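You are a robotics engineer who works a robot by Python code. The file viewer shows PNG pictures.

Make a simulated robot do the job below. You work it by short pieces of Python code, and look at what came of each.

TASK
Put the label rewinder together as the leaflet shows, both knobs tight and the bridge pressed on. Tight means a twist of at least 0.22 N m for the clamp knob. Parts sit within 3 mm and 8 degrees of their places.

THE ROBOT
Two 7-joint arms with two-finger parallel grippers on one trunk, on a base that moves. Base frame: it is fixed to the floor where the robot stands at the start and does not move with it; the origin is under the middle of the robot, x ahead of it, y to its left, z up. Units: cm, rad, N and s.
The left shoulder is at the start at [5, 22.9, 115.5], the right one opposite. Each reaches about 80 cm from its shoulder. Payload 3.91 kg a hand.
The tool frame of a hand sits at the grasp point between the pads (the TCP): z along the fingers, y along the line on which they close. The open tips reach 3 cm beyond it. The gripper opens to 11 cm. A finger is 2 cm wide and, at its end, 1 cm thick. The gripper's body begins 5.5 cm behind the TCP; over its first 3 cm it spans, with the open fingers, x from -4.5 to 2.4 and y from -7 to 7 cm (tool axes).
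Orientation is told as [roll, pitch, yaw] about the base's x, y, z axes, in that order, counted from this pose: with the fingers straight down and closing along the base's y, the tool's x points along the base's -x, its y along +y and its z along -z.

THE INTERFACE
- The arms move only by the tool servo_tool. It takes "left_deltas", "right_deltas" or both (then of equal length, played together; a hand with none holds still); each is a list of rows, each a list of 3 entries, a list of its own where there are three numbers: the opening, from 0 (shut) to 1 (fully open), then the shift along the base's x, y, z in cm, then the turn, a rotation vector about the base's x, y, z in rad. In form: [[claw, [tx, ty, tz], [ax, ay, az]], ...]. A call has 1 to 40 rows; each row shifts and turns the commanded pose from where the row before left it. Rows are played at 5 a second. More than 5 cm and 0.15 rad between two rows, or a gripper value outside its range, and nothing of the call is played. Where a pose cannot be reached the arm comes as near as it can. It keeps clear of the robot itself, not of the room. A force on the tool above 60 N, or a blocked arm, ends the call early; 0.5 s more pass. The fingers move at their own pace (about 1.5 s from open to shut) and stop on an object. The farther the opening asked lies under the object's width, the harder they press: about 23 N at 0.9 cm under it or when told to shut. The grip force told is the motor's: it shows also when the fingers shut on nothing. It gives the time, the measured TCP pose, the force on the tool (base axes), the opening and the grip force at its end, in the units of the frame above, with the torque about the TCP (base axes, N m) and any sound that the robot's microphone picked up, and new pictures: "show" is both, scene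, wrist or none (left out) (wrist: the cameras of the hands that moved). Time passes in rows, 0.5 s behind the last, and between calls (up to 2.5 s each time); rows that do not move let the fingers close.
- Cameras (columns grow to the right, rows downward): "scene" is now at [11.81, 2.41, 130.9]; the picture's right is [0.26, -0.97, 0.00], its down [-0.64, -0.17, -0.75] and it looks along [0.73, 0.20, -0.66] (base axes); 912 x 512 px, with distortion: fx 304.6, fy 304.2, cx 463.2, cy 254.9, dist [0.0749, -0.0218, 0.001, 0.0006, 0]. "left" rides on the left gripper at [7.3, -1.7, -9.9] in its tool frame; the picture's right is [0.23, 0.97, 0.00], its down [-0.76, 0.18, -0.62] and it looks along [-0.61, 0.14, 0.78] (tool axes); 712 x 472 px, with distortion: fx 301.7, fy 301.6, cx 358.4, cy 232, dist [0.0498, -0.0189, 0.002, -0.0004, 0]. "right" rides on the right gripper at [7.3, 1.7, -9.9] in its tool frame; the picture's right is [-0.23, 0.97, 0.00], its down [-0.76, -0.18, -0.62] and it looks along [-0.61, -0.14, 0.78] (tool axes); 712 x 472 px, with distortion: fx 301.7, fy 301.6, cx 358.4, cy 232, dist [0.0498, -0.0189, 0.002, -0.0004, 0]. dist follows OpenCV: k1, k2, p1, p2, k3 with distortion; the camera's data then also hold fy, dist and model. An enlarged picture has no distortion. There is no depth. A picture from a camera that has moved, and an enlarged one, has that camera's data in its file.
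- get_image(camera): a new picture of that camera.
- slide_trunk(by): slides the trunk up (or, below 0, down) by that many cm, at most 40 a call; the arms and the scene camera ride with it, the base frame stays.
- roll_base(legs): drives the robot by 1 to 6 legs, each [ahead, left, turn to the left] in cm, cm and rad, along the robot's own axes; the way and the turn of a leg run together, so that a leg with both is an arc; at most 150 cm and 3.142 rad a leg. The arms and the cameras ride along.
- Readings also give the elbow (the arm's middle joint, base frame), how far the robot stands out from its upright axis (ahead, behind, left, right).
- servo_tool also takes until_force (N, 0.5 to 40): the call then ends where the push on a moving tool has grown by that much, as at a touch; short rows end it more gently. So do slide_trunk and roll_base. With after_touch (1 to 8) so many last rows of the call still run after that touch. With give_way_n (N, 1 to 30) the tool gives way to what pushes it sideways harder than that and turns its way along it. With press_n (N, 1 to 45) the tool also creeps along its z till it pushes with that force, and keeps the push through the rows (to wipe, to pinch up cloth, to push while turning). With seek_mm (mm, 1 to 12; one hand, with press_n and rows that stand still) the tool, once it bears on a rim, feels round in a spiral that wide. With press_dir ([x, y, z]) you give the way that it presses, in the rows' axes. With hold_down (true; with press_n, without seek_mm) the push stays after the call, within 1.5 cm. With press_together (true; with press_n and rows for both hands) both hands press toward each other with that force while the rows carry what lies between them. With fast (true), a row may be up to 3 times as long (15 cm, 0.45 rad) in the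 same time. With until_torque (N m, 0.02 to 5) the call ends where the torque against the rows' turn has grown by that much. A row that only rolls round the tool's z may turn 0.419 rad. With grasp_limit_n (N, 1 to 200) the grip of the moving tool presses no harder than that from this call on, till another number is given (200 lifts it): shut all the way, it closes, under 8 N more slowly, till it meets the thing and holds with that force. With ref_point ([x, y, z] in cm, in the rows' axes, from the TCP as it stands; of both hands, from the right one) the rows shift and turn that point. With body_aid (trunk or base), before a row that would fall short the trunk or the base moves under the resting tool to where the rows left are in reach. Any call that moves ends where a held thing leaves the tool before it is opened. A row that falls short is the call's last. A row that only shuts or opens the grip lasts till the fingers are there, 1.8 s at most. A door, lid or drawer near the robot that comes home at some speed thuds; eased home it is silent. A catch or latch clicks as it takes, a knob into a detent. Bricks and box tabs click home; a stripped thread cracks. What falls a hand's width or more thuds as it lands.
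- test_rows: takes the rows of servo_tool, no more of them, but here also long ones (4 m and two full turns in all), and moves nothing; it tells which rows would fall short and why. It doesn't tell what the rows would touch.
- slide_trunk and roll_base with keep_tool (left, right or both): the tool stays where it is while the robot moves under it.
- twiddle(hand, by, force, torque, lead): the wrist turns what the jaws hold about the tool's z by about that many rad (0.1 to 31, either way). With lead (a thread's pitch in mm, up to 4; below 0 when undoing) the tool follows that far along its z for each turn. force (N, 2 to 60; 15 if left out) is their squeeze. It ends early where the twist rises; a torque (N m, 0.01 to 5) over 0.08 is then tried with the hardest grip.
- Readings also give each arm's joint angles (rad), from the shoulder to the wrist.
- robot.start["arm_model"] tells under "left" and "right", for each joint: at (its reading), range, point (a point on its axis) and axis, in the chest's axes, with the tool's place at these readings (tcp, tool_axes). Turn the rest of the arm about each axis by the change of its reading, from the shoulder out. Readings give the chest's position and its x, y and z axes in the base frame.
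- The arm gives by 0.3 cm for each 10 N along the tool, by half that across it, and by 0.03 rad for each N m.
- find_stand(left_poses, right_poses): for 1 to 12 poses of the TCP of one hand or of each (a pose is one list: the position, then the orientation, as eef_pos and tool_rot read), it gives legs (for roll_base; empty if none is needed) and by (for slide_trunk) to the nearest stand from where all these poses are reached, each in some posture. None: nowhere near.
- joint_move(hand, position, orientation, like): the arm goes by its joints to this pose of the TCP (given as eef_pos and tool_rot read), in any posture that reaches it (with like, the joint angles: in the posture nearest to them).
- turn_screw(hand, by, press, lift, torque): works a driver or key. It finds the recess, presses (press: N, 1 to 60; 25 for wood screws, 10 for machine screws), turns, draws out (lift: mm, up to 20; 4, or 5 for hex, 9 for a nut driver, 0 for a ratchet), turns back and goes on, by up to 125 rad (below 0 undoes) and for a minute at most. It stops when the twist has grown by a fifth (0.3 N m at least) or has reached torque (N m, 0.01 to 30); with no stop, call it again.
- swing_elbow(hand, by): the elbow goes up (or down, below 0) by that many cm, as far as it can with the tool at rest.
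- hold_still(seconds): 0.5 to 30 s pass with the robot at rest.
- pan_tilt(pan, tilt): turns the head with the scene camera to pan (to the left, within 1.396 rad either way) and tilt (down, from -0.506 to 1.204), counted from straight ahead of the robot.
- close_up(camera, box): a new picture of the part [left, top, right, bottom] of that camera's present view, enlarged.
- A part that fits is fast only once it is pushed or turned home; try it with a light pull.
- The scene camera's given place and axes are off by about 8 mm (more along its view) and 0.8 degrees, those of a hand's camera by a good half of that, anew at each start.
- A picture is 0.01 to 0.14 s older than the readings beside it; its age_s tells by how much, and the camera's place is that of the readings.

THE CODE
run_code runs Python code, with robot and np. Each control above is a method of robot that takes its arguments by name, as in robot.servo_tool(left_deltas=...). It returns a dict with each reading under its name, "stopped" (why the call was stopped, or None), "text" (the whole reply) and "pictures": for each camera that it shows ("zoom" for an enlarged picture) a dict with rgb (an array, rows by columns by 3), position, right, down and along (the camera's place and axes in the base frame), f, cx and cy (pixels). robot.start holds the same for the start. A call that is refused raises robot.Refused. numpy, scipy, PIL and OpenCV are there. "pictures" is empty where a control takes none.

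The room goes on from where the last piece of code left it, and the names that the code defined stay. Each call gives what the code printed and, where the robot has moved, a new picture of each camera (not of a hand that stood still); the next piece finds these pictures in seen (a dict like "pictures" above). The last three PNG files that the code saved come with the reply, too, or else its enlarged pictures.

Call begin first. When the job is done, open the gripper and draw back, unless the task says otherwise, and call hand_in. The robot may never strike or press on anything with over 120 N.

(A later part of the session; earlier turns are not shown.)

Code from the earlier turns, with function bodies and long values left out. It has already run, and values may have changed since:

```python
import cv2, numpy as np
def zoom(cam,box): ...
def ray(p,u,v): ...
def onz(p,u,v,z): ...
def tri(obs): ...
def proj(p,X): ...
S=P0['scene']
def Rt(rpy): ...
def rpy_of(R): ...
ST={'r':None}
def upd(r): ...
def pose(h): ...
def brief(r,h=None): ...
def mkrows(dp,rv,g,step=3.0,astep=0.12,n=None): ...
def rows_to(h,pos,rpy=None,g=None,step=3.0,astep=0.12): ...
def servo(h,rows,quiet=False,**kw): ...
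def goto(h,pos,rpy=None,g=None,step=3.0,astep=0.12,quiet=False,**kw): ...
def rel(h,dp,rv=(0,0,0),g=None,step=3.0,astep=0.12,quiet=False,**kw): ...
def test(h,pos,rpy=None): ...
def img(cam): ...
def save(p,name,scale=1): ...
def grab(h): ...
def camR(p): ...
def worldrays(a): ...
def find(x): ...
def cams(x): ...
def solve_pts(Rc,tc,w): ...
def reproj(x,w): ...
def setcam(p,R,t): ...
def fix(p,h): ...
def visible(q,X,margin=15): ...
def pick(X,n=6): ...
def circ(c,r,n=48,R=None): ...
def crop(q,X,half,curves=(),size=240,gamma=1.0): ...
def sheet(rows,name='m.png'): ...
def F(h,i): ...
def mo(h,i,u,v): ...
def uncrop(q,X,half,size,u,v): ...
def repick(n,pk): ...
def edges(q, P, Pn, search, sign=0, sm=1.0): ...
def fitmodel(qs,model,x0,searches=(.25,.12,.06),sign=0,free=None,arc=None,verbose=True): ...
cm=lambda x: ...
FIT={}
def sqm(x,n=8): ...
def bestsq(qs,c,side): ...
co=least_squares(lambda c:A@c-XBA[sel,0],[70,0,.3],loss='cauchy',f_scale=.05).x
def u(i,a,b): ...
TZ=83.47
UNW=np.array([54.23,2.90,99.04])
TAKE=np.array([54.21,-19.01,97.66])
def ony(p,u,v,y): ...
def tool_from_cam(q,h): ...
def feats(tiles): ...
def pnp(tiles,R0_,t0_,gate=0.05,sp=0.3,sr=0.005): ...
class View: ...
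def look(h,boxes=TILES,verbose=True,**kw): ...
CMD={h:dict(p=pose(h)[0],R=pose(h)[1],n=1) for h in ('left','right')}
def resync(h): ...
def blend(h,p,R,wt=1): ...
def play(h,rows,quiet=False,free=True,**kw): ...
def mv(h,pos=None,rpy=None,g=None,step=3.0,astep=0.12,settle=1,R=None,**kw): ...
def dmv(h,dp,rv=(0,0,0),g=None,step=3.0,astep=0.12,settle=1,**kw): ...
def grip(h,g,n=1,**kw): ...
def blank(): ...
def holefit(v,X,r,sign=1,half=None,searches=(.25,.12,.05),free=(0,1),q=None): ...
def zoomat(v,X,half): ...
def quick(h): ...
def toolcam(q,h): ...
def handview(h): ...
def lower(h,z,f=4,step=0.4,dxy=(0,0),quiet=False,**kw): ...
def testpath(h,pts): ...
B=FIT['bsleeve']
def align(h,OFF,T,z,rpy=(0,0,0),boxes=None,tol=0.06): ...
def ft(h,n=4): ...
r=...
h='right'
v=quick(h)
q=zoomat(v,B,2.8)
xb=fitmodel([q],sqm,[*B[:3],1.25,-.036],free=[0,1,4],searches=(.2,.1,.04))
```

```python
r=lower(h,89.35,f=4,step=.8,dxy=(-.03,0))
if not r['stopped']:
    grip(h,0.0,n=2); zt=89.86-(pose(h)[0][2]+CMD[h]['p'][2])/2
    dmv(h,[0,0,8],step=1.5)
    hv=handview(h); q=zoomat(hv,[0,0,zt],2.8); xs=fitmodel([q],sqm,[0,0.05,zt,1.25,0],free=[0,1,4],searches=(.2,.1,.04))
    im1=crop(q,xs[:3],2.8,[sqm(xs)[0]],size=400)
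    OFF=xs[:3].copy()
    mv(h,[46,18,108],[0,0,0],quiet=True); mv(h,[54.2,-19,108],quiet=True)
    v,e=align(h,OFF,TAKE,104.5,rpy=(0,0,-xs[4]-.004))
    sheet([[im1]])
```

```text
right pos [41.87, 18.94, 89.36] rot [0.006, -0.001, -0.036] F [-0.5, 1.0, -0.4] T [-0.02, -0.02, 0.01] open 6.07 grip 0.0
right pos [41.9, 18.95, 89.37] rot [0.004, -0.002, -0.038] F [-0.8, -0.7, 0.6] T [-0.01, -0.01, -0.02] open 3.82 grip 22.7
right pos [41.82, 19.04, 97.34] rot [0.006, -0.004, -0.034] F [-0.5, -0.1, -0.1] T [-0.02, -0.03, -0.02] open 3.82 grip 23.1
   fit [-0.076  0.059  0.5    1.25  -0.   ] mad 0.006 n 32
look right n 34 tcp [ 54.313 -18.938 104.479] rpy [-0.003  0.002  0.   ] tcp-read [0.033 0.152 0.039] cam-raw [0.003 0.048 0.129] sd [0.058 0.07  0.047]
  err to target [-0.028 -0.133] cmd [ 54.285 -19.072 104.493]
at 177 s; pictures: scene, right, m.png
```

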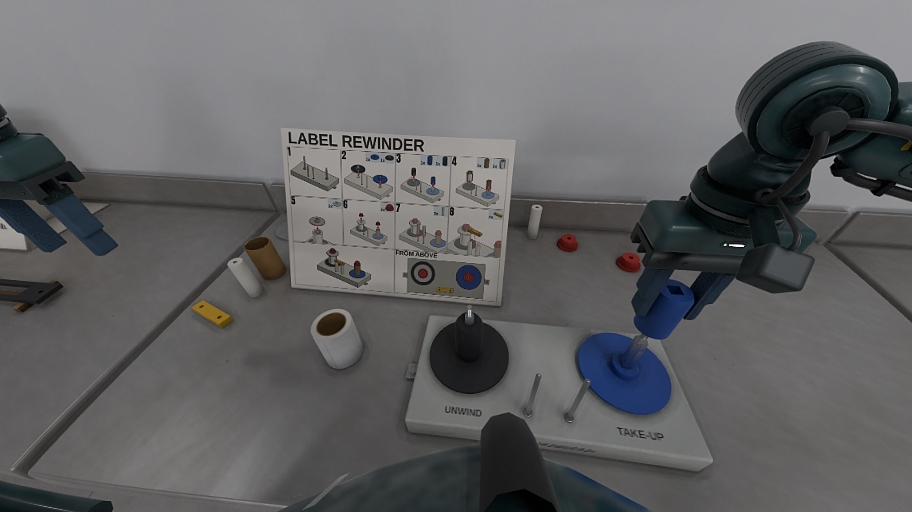

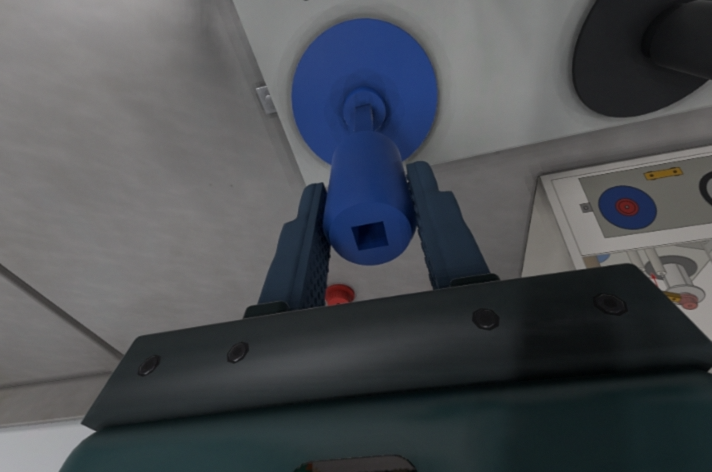

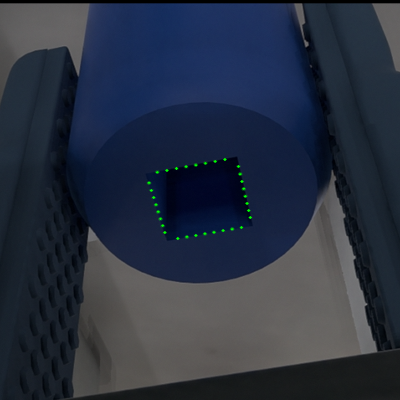

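```python
def insert(h,zseat,L,f=5,step=.3,tries=6,over=.4):
    for i in range(tries):
        r=lower(h,zseat-over,f=f,step=step)
        if not r['stopped']: print('no seat felt'); return False
        z=r[h+'_eef_pos'][2]
        if z<zseat+.22: print('seated at',z); return True
        Fm,Tm=ft(h,2); Fl=(np.array([-Tm[1],Tm[0]])/L*2+Fm[:2])/3; print('  early stop',z,'F',Fm,'T',Tm,'Fl',Fl)
        n=np.linalg.norm(Fl)
        if n<0.6: 
            print('  no side force'); return False
        d=Fl/n*min(.2,.05+.03*n)
        lower(h,CMD[h]['p'][2]+0.05,dxy=d,f=15,quiet=True)
    return False
lower(h,103.9,dxy=(-.03,-.07),quiet=True)
ok=insert(h,89.49+5.89,.06)
```

```text
right pos [54.24, -19.05, 95.35] rot [0.001, -0.002, 0.001] F [0.1, 0.4, 0.2] T [0.03, -0.01, -0.01] open 3.82 grip 22.9
  >> stopped in row 30 (right hand): the force on the tool changed by as much as was asked; the commanded pose now lies on the row's line, as far along as the tool got
seated at 95.35
at 184 s; pictures: scene, right
```

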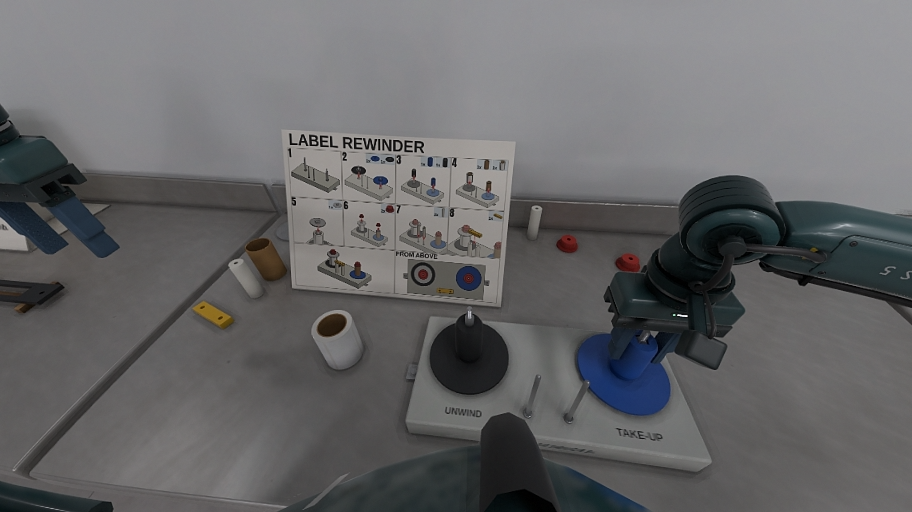

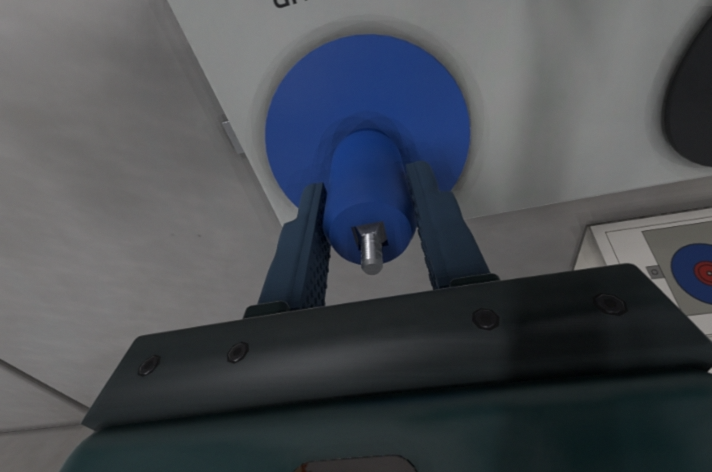

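```python
grip(h,0.52,n=2,quiet=True)
mv(h,[TAKE[0],TAKE[1],107],quiet=True); mv(h,[52,-42,110],quiet=True)
h='left'; RL=FIT['roll']
mv(h,[55.06,23.75,104],[0,0,0],g=.75,quiet=True); v=look(h)
if v.n>30: blend(h,v.p,v.Rt,3)
mv(h,[55.06,23.75,96]); v=look(h)
xr,q=holefit(v,RL,1.96,free=(0,1,3),half=3.6,searches=(.15,.08,.04)); print('hole-tcp',xr[:3]-v.p, v.p, CMD[h]['p'])
sheet([[crop(q,xr[:3],3.6,[cm(xr),cm([*xr[:3],2.85])],size=400)]])
```

```text
look left n 59 tcp [ 55.034  23.745 104.056] rpy [0.001 0.001 0.005] tcp-read [ 0.134 -0.085  0.106] cam-raw [0.004 0.003 0.139] sd [0.062 0.029 0.044]
left pos [54.94, 23.6, 96.03] rot [0.001, 0.0, 0.003] F [0.0, -0.3, -0.1] T [0.0, 0.01, 0.0] open 8.21 grip 0.1
look left n 8 tcp [55.035 23.655 96.05 ] rpy [0.    0.    0.003] tcp-read [0.095 0.055 0.02 ] cam-raw [ 0.117  0.055 -0.07 ] sd [0.086 0.088 0.07 ]
   fit [55.147 23.786 91.452  2.041] mad 0.008 n 32
hole-tcp [ 0.112  0.13  -4.598] [55.035 23.655 96.05 ] [55.047 23.733 96.003]
at 192 s; pictures: scene, right, left, m.png
```

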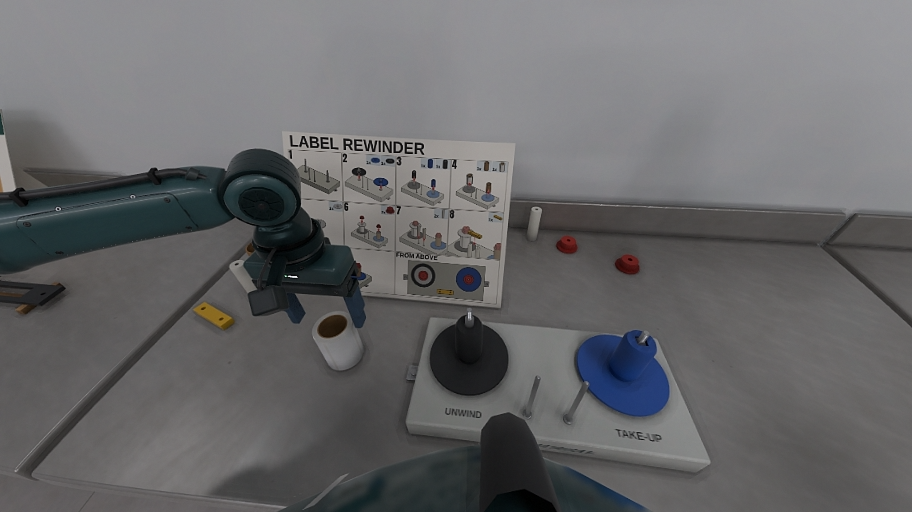

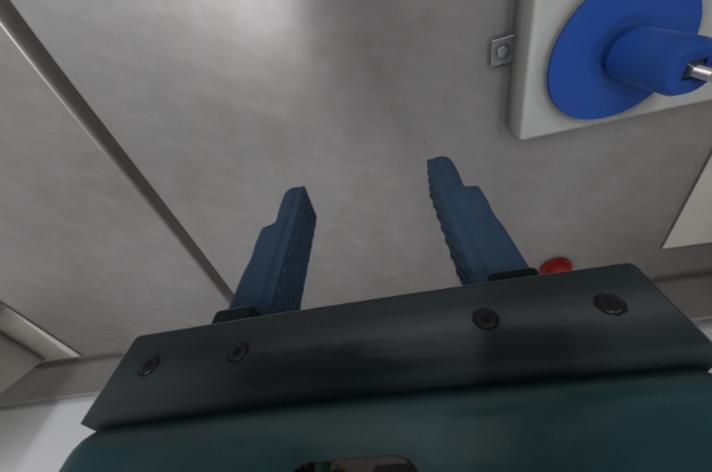

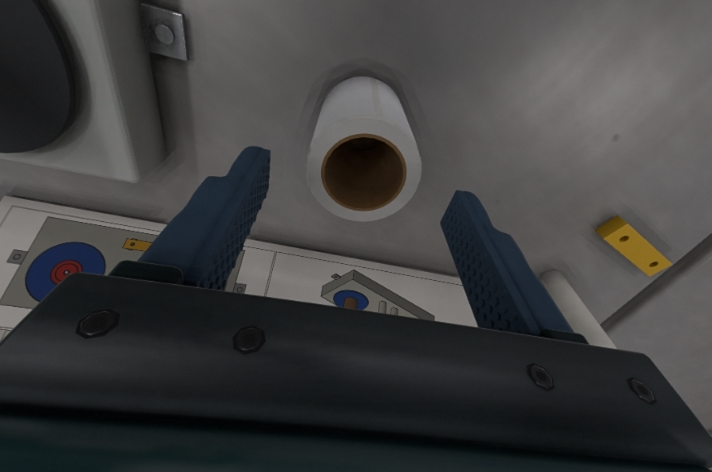

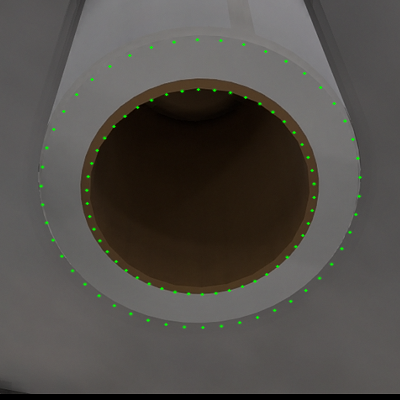

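```python
r=lower(h,90.8,f=4,step=.8,dxy=(0,.06))
if not r['stopped']:
    grip(h,0.0,n=3,grasp_limit_n=14); zg=(pose(h)[0][2]+CMD[h]['p'][2])/2; zt=91.45-zg
    dmv(h,[0,0,6],step=1.5)
    hv=handview(h); xo,q=holefit(hv,[0,0,zt],2.14,free=(0,1,3),half=3.6,searches=(.2,.1,.04))
    im1=crop(q,xo[:3],3.6,[cm(xo)],size=400); OFF=xo[:3]+[.04,0,0]
    mv(h,[55,23,109],[0,0,0],quiet=True); mv(h,[54.2,2.9,109],quiet=True)
    v,e=align(h,OFF,UNW,105)
    sheet([[im1]]); print(zg)
```

```text
left pos [55.12, 23.88, 90.72] rot [0.001, 0.0, 0.003] F [0.3, 0.0, 0.2] T [0.01, 0.02, 0.01] open 8.21 grip 0.0
left pos [55.12, 23.87, 90.71] rot [0.001, 0.0, 0.003] F [0.4, 0.3, -0.7] T [-0.05, -0.01, 0.02] open 5.77 grip 13.6
left pos [55.01, 23.85, 96.85] rot [-0.001, 0.002, 0.003] F [0.1, -0.1, -0.9] T [-0.01, 0.0, -0.03] open 5.77 grip 14.2
   fit [-0.111 -0.027  0.695  1.998] mad 0.008 n 33
look left n 39 tcp [ 54.307   2.974 105.092] rpy [-0.001  0.001  0.003] tcp-read [-0.013 -0.016  0.112] cam-raw [-0.024  0.107 -0.082] sd [0.102 0.034 0.072]
  err to target [-0.006 -0.047] cmd [ 54.303   2.934 104.998]
90.755
at 202 s; pictures: scene, left, m.png
```

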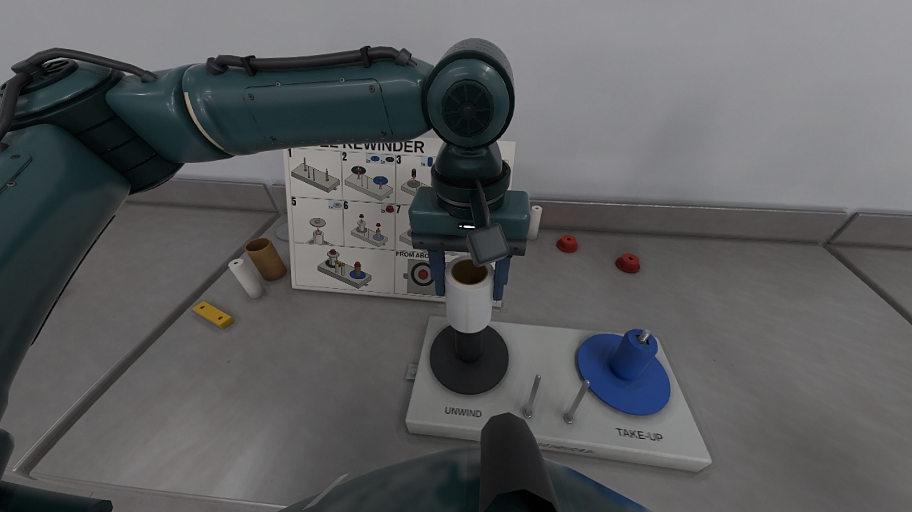

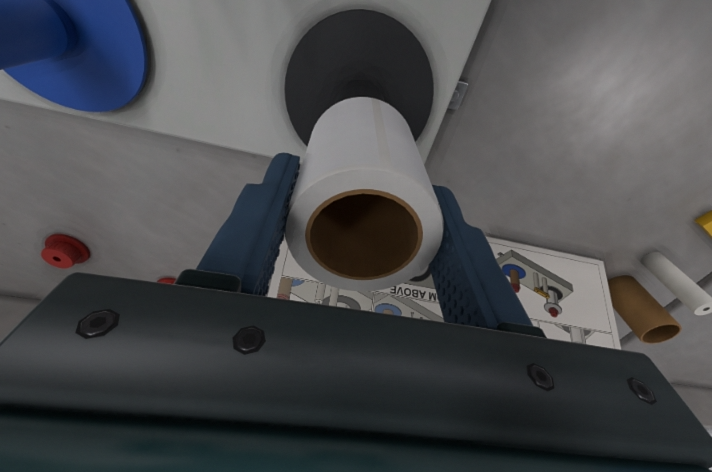

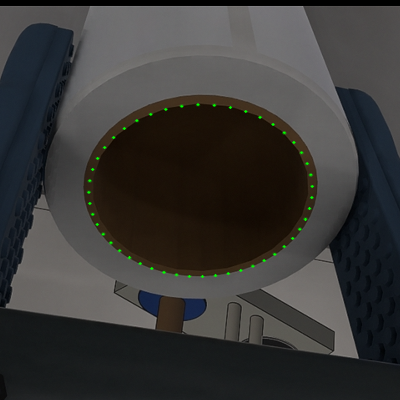

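```python
hv=handview(h); xo,q=holefit(hv,[-.19,-.03,zt],2.12,free=(0,1,3),half=3.6,searches=(.07,.05,.03))
sheet([[crop(q,xo[:3],3.6,[cm(xo)],size=400)]])
dx=-(xo[0]+.04-OFF[0]); print(dx)
lower(h,104,dxy=(dx+e[0],e[1]),quiet=True)
ok=insert(h,88.27+(zg-TZ),.07,f=4)
```

```text
fit [-0.203 -0.048  0.695  2.08 ] mad 0.000 n 48
0.09125120921839983
left pos [54.28, 2.92, 95.71] rot [0.001, 0.0, 0.003] F [0.2, 0.3, -0.1] T [-0.02, 0.01, 0.02] open 5.77 grip 13.9
  >> stopped in row 30 (left hand): the force on the tool changed by as much as was asked; the commanded pose now lies on the row's line, as far along as the tool got
seated at 95.71
at 209 s; pictures: scene, left, m.png
```

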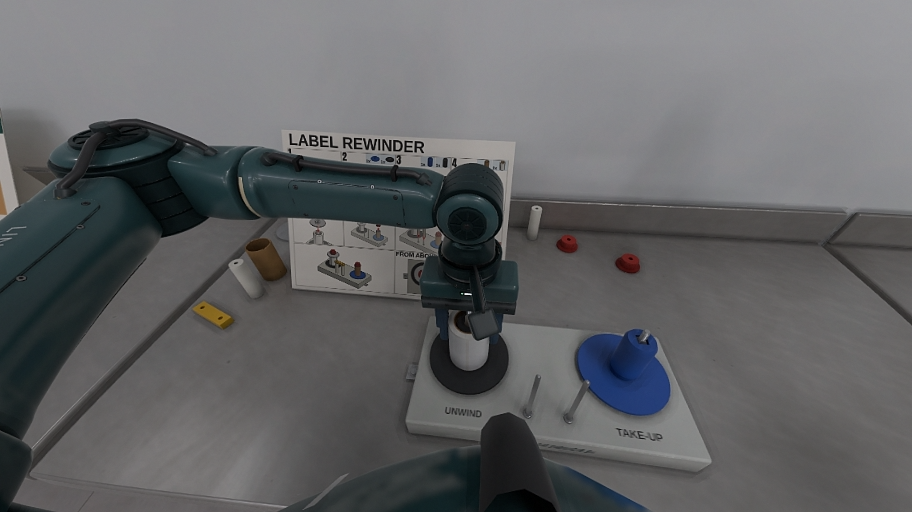

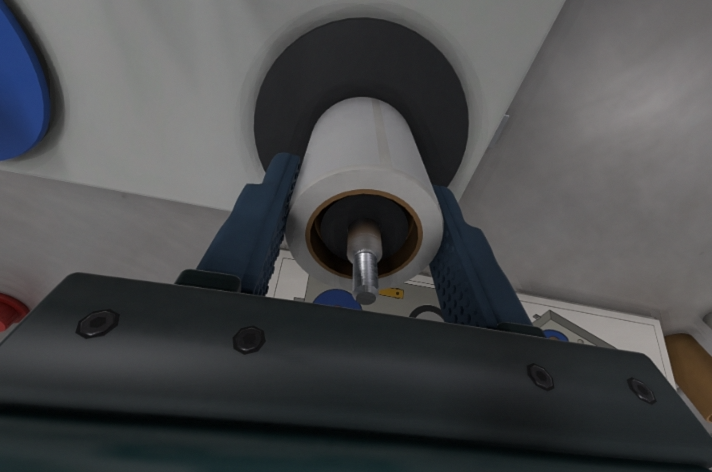

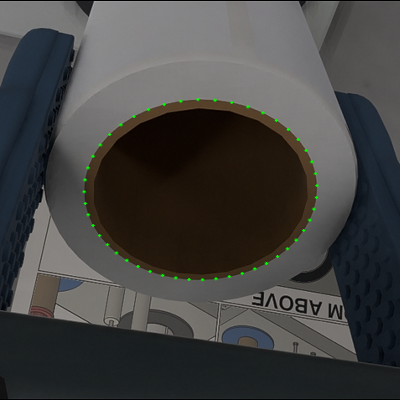

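```python
grip(h,0.72,n=2,quiet=True)
mv(h,[UNW[0],UNW[1],107],quiet=True); mv(h,[56,25,110],quiet=True); mv(h,[58,47,112],[0,-0.5,-0.25],g=1,quiet=True)
v=look(h)
def onleaf(p,u,v_):
    o,w=ray(p,u,v_); n=np.array([1,-co[1],-co[2]]); d=co[0]-co[2]*83.5; return o+w*(d-n@o)/(n@w)
print(onleaf(*mo('left',5,1321,412)),onleaf(*mo('left',5,1090,351)),onleaf(*mo('left',5,1292,548)))
for u_,v_ in [(393,96),(579,112),(385,222),(550,253)]: print(onleaf(S,u_,v_))
save(v.full,'m.png',2)
```

```text
look left n 226 tcp [ 57.944  46.881 111.983] rpy [ 0.005 -0.502 -0.26 ] tcp-read [-0.096 -0.089  0.023] cam-raw [ 0.061 -0.071 -0.038] sd [0.035 0.016 0.033]
[67.632 39.49  83.83 ] [67.074 -2.015 84.189] [ 81.618  39.408 108.049]
[ 83.427  38.74  111.203]
[ 82.576  -2.806 111.056]
[68.716 38.545 85.738]
[67.765 -2.821 85.412]
at 216 s; pictures: scene, left, m.png
```

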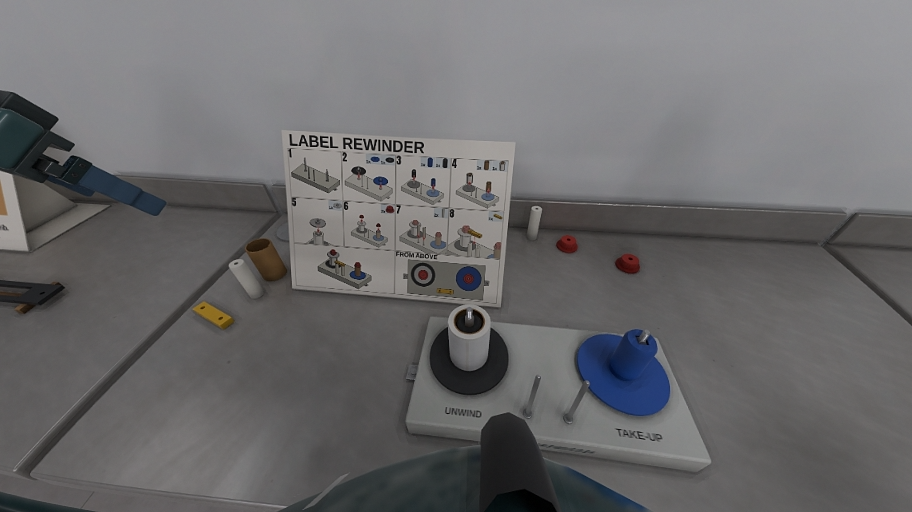

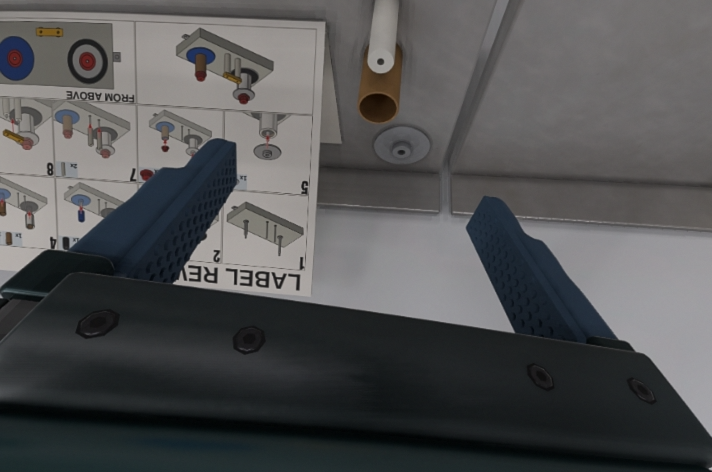

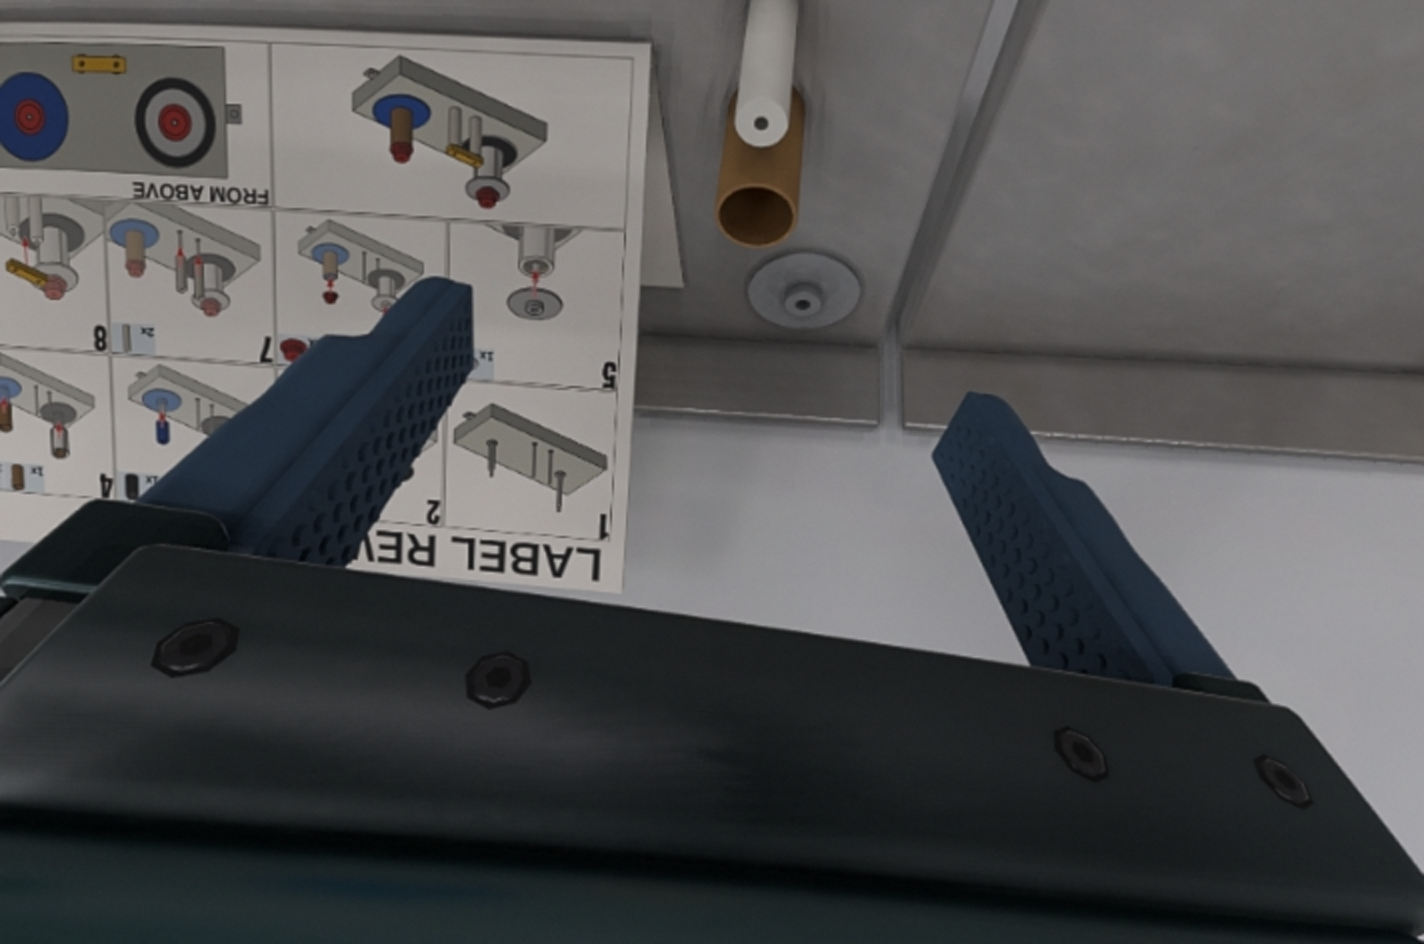

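```python
print('leaf TL',onleaf(v.full,311,296),'BL',onleaf(v.full,325.5,21.5),'foot',onz(v.full,341.5,144,TZ))
print('splash base',onz(v.full,380,170,TZ),'gap',onz(v.full,445,165,TZ))
GD=onz(v.full,401,152,84.85); print('gdisc',GD)
xg,q1=holefit(v,GD,.625,free=(0,1,3),half=6)
xc,q2=holefit(v,FIT['core'],1.96,free=(0,1,3),half=3,searches=(.12,.06,.04))
xw,q3=holefit(v,FIT['wr1'],.32,free=(0,1,3),half=2,searches=(.15,.06,.04))
xg2=fitmodel([q1],cm,[xg[0],xg[1],83.8,4.7],free=[2,3],searches=(.4,.2,.1))
sheet([[crop(q1,xg[:3],6,[cm(xg),cm(xg2)],size=500),crop(q2,xc[:3],3,[cm(xc)],size=500),crop(q3,xw[:3],2,[cm(xw)],size=500)]])
testpath(h,[([66,47,108],[0,0,-.8]),([71.84,45.89,100],[0,0,-.8]),([71.84,45.89,91],[0,0,-.8]),([71.84,45.89,103],[0,0,-.8]),([58,35,110],[0,0,-.4]),([54.2,-19,110],[0,0,-.4]),([54.2,-19,95.5],[0,0,-.4])])
```

```text
leaf TL [ 82.657  39.572 109.844] BL [67.741 39.817 84.008] foot [87.419 39.354 83.47 ]
splash base [94.115 45.851 83.47 ] gap [91.657 57.093 83.47 ]
gdisc [87.001 49.226 84.85 ]
   fit [87.08  49.263 84.85   0.627] mad 0.000 n 48
   fit [71.855 45.909 91.46   1.974] mad 0.002 n 48
   fit [66.178 46.145 91.846  0.333] mad 0.000 n 48
   fit [87.08  49.263 83.844  4.429] mad 0.003 n 45
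12 rows: every row is in reach
at 216 s; pictures: scene, m.png
```

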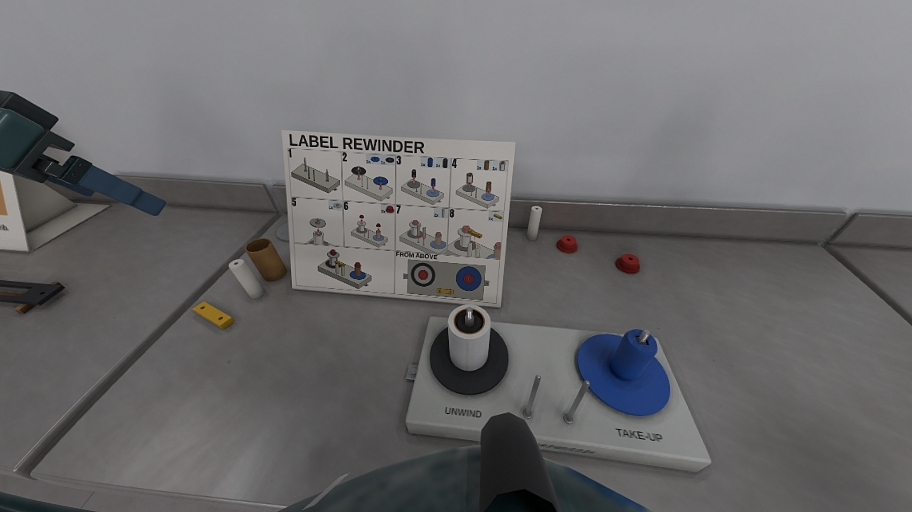

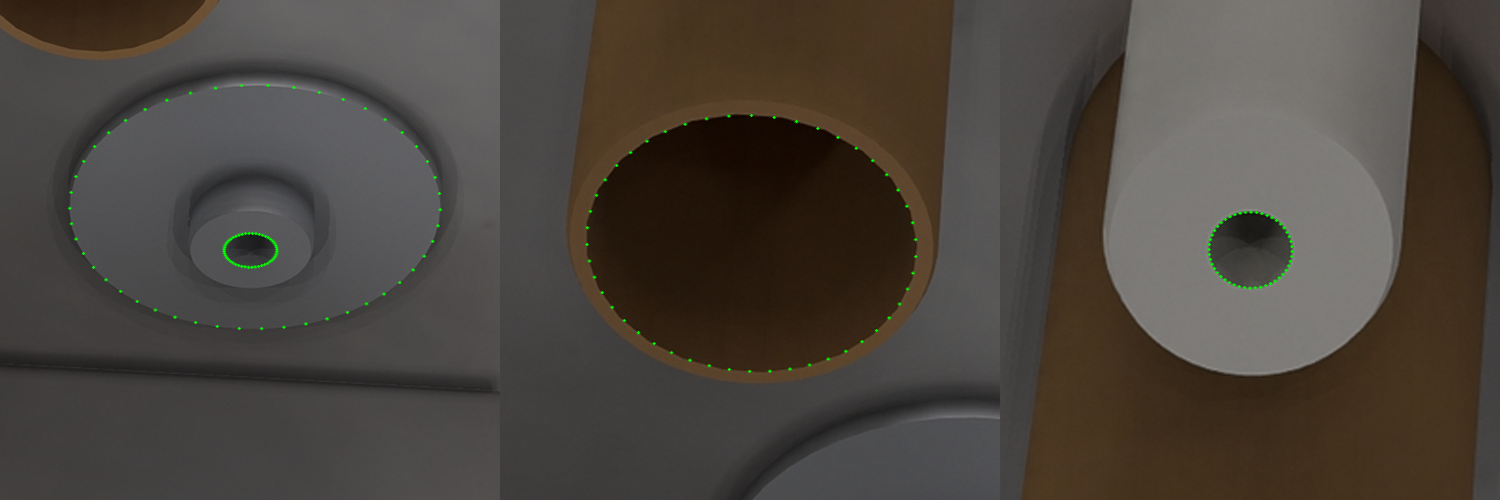

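```python
mv(h,[66,47,108],[0,0,-.8],g=.56,quiet=True); mv(h,[71.85,45.9,101],quiet=True); mv(h,[71.85,45.9,96],step=1.5)
v=look(h); xc,q2=holefit(v,FIT['core'],1.96,free=(0,1,3),half=3,searches=(.15,.06,.04)); print('hole-tcp',xc[:3]-v.p, v.p, CMD[h]['p'])
sheet([[crop(q2,xc[:3],3,[cm(xc)],size=400)]])
```

```text
left pos [71.83, 45.93, 96.09] rot [0.001, 0.004, -0.802] F [0.6, -0.8, -0.6] T [0.04, -0.01, -0.04] open 6.11 grip 0.0
look left n 0 tcp [71.883 45.881 96.105] rpy [-0.     0.002 -0.803] tcp-read [ 0.053 -0.049  0.015] cam-raw [0. 0. 0.] sd None
   fit [71.941 46.028 91.46   1.982] mad 0.002 n 48
hole-tcp [ 0.059  0.147 -4.645] [71.883 45.881 96.105] [71.848 45.903 96.01 ]
at 220 s; pictures: scene, left, m.png
```

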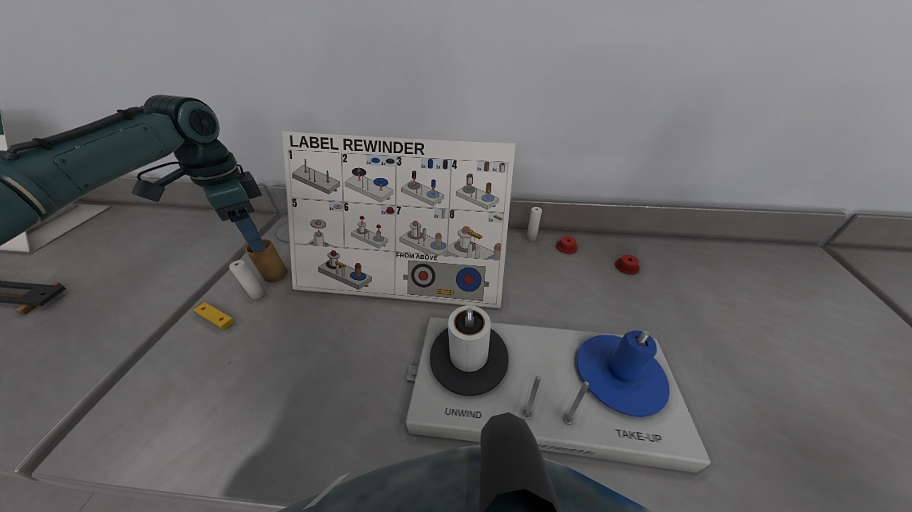

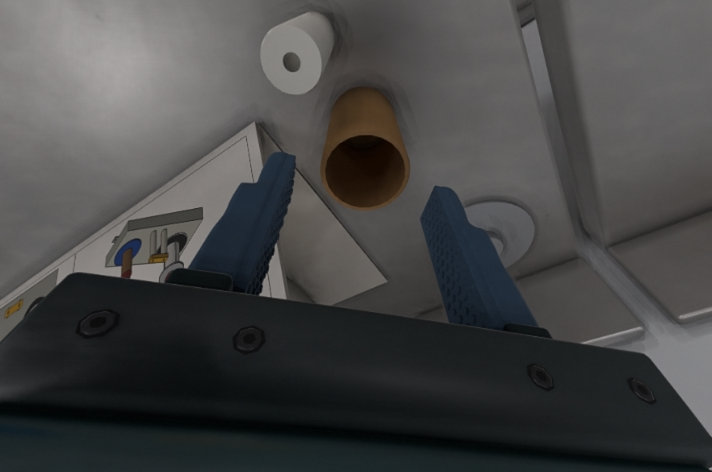

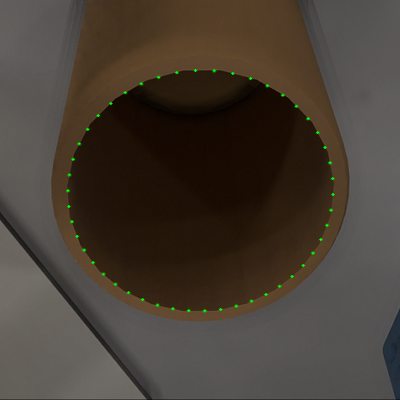

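```python
r=lower(h,91.1,f=3,step=.7,dxy=(.07,.1))
if not r['stopped']:
    grip(h,0.0,n=4,grasp_limit_n=7); zg=(pose(h)[0][2]+CMD[h]['p'][2])/2; zt=91.46-zg
    dmv(h,[0,0,12],step=1.5)
    hv=handview(h); xo,q=holefit(hv,[0,0,zt],1.96,free=(0,1,3),half=3.2,searches=(.2,.1,.04))
    sheet([[crop(q,xo[:3],3.2,[cm(xo)],size=400)]]); OFF=xo[:3]+[.04,0,0]; print(zg)
```

```text
left pos [71.87, 46.03, 91.04] rot [0.003, 0.003, -0.804] F [0.3, 1.3, -0.7] T [-0.01, 0.03, 0.01] open 6.11 grip 0.0
left pos [71.83, 45.98, 91.19] rot [0.003, 0.003, -0.804] F [0.7, 0.9, 0.1] T [0.0, -0.01, -0.01] open 4.41 grip 6.4
left pos [71.96, 46.05, 103.17] rot [0.003, 0.003, -0.804] F [-0.6, -0.8, 0.7] T [-0.03, 0.02, 0.0] open 4.41 grip 5.8
   fit [-0.103 -0.015  0.315  1.961] mad 0.006 n 40
91.145
at 227 s; pictures: scene, left, m.png
```

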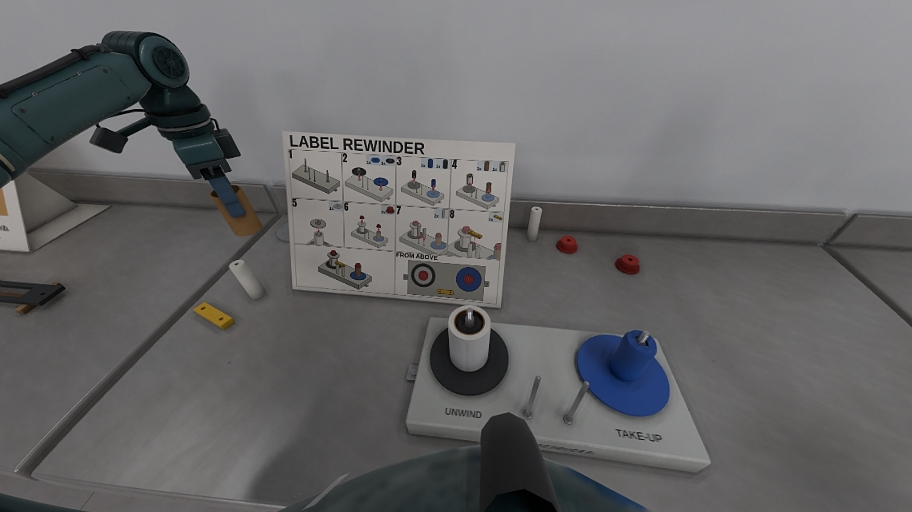

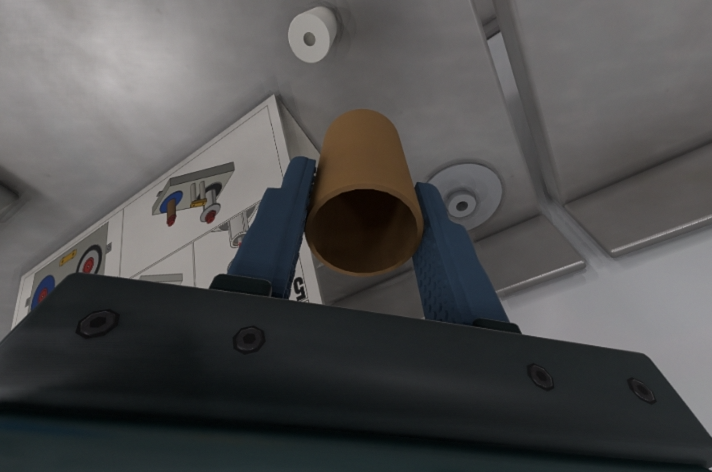

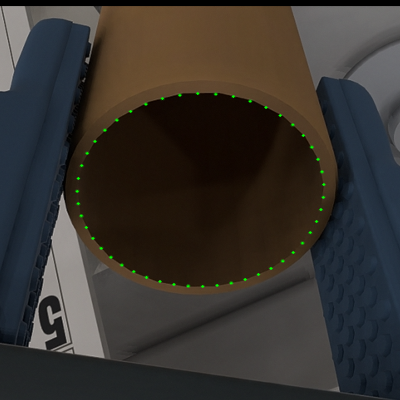

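```python
mv(h,[68,46,108],quiet=True); mv(h,[59,35,110],[0,0,-.4],quiet=True); mv(h,[54.25,-19,110],[0,0,0],quiet=True)
hv=handview(h); xo2,q=holefit(hv,xo,1.96,free=(0,1,3),half=3.2,searches=(.1,.04))
v,e=align(h,OFF,TAKE,105)
if np.linalg.norm(e)<.3 and np.linalg.norm(xo2-xo)<.08:
    lower(h,104.2,dxy=e*.7,quiet=True)
    ok=insert(h,88.3+(zg-TZ),.07,f=3.5)
sheet([[crop(q,xo[:3],3.2,[cm(xo)],size=200)]])
```

```text
fit [-0.091 -0.016  0.315  1.96 ] mad 0.007 n 46
look left n 24 tcp [ 54.227 -18.871 105.079] rpy [-0.003  0.001 -0.001] tcp-read [0.007 0.029 0.129] cam-raw [0.023 0.146 0.112] sd [0.055 0.053 0.017]
  err to target [ 0.034 -0.078] cmd [ 54.267 -18.985 104.994]
left pos [54.35, -19.07, 95.86] rot [-0.004, 0.004, 0.0] F [0.2, 1.0, 0.2] T [0.03, 0.04, 0.01] open 4.41 grip 5.6
  >> stopped in row 29 (left hand): the force on the tool changed by as much as was asked; the commanded pose now lies on the row's line, as far along as the tool got
seated at 95.86
at 242 s; pictures: scene, left, m.png
```

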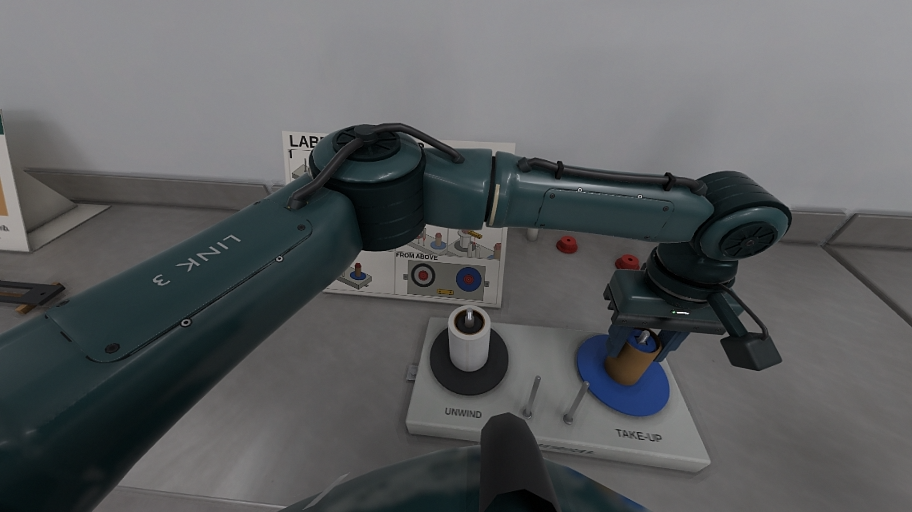

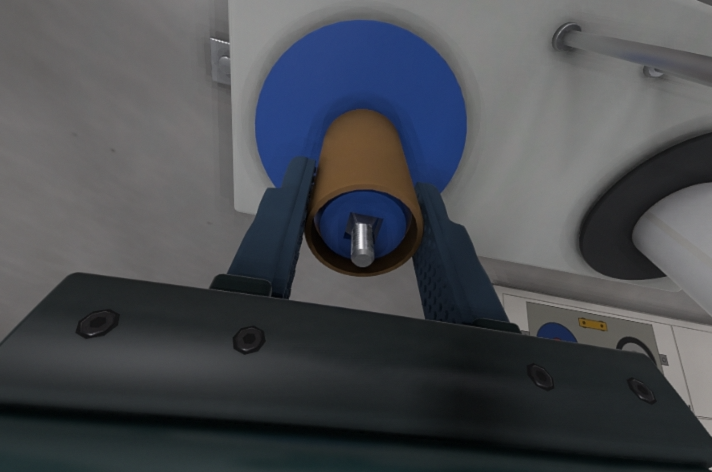

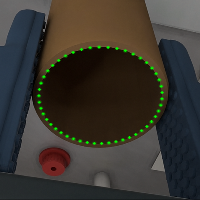

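```python
grip(h,0.58,n=2,quiet=True,grasp_limit_n=200)
mv(h,[TAKE[0],TAKE[1],108],quiet=True); mv(h,[55,24,109],[0,0,0],g=.45,quiet=True)
def drive(legs):
    r=upd(robot.roll_base(legs=legs)); print(r['robot x, y, heading'],r['stopped'],r['stands out']); brief(r); resync('left'); resync('right'); return r
r=drive([[0,27,0],[7,0,0]])
testpath(h,[([75,50,104],[0,0,0]),([87.08,49.26,95],[0,0,0]),([87.08,49.26,86.9],[0,0,0]),([86,50,92],[0,0,0]),([72,51,104],[0,0,0])])
```

```text
[24.53, 26.97, -0.004] stopped in leg 2: the robot was blocked (the scanner: something stands in the base's way); the commanded pose is now the measured one [41.4, 29.5, 55.2, 59.8]
left pos [61.11, 50.98, 108.96] rot [-0.004, 0.004, -0.002] F [0.0, -0.7, -0.8] T [-0.01, 0.05, -0.01] open 4.91 grip 0.1
right pos [58.09, -15.12, 110.0] rot [0.001, -0.002, -0.001] F [-0.2, 0.5, -0.2] T [-0.03, 0.01, 0.0] open 5.73 grip 0.1
  >> stops so far: 1
  >> stopped in leg 2: the robot was blocked (the scanner: something stands in the base's way); the commanded pose is now the measured one
7 rows: every row is in reach
at 254 s; pictures: scene, right, left
```

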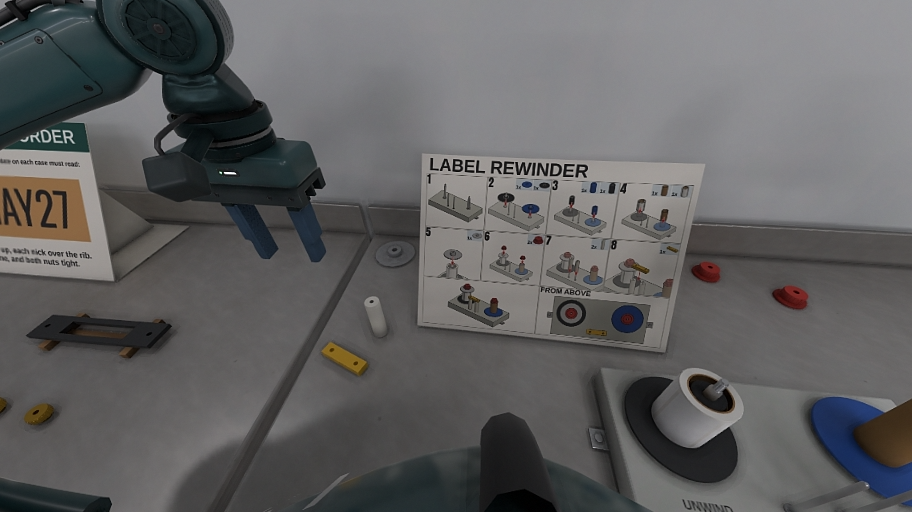

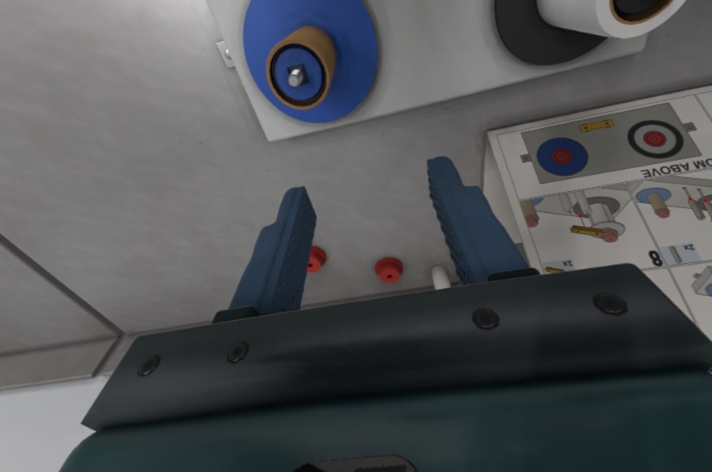

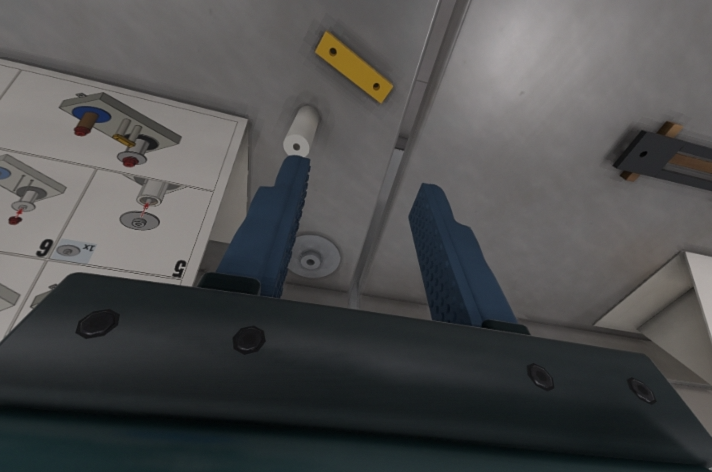

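```python
v=look(h); 
if v.n>30: blend(h,v.p,v.Rt,3)
xg,q1=holefit(v,xg,.625,free=(0,1,3),half=3)
mv(h,[75,50.5,104],[0,0,0],g=.42,quiet=True); print(ST['r']['left_elbow'])
r=mv(h,[84,50,97],step=1.0,until_force=6,settle=0); print(ST['r']['left_elbow'])
save(zoom('scene',[300,90,520,290]),'m.png')
```

```text
look left n 52 tcp [ 61.215  50.869 109.017] rpy [-0.003  0.003 -0.001] tcp-read [ 0.105 -0.111  0.057] cam-raw [-0.012 -0.107  0.013] sd [0.058 0.035 0.028]
   fit [87.014 49.285 84.85   0.627] mad 0.000 n 48
[52.67, 70.27, 117.84]
left pos [84.08, 49.97, 97.05] rot [-0.004, 0.005, -0.002] F [-0.4, -0.4, 0.2] T [-0.03, -0.03, -0.04] open 4.61 grip 0.1
  >> stops so far: 1
[57.7, 63.64, 114.86]
at 261 s; pictures: scene, left, m.png
```

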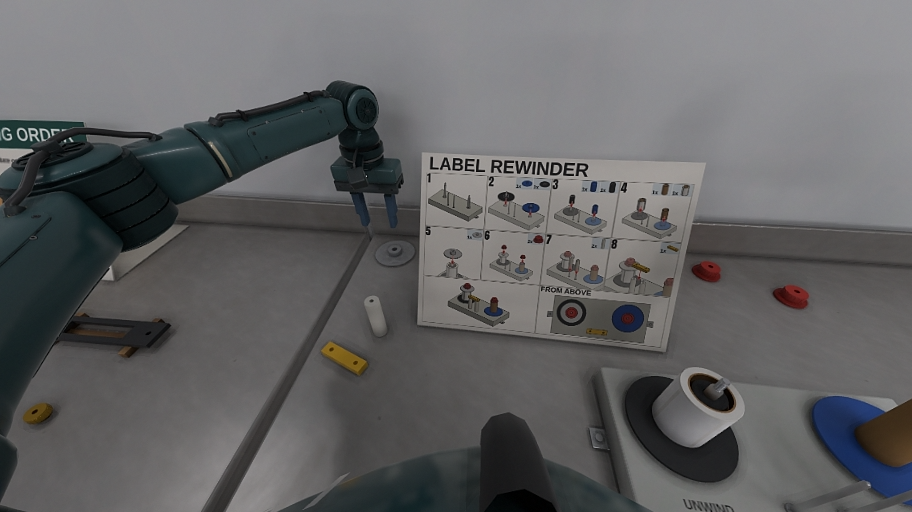

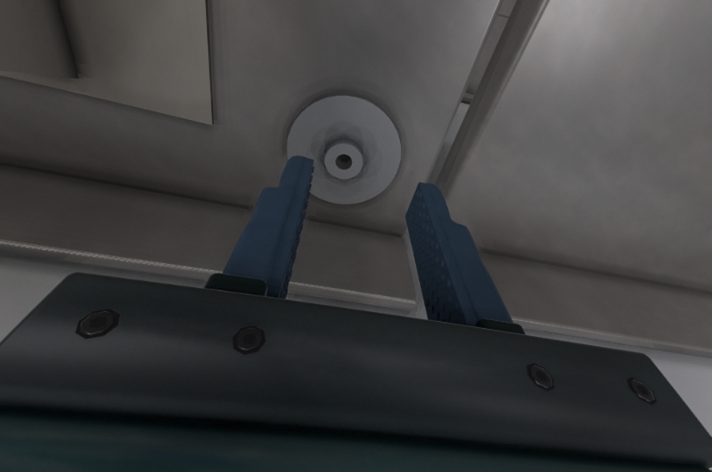

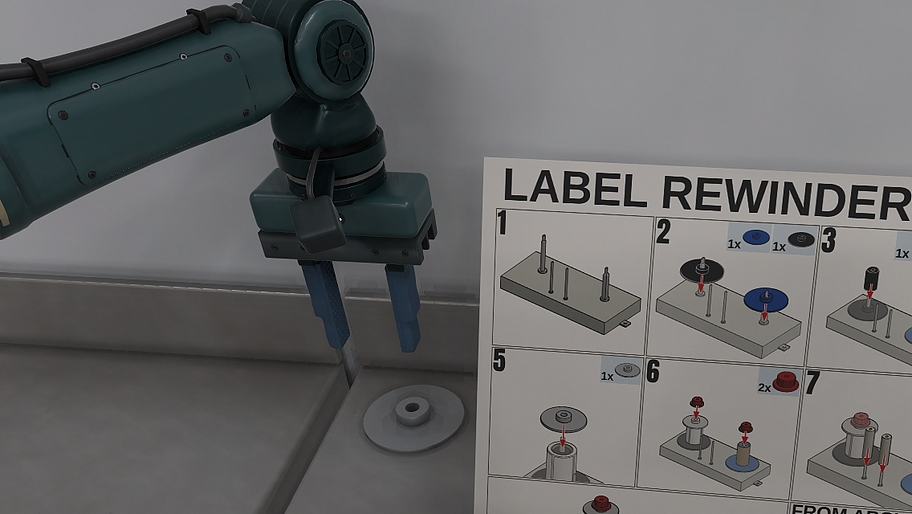

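```python
v=quick(h); xg,q1=holefit(v,xg,.625,free=(0,1,3),half=3); print('splash',onz(v.full,360,228,TZ))
r=mv(h,[87.05,49.27,89.3],[0,0,0],step=.8,until_force=5,settle=0); print(ST['r']['left_elbow'],ST['r']['left_joint angles'])
v=quick(h); xg,q1=holefit(v,xg,.625,free=(0,1,3),half=3); print('hole-tcp',xg[:3]-v.p, v.p, CMD[h]['p'])
sheet([[crop(q1,xg[:3],3,[cm(xg)],size=400)]])
```

```text
fit [87.126 49.377 84.85   0.631] mad 0.001 n 48
splash [93.995 52.266 83.47 ]
left pos [87.15, 49.28, 89.48] rot [-0.003, -0.005, -0.002] F [-0.1, -0.1, 0.0] T [0.03, 0.0, 0.03] open 4.61 grip 0.0
  >> stops so far: 1
[58.66, 58.98, 111.83] [1.438, 0.37, -1.548, 0.77, 1.503, -1.459, 0.403]
   fit [86.992 49.339 84.85   0.627] mad 0.001 n 48
hole-tcp [-0.006  0.229 -4.515] [86.998 49.11  89.365] [87.064 49.271 89.326]
at 265 s; pictures: scene, left, m.png
```

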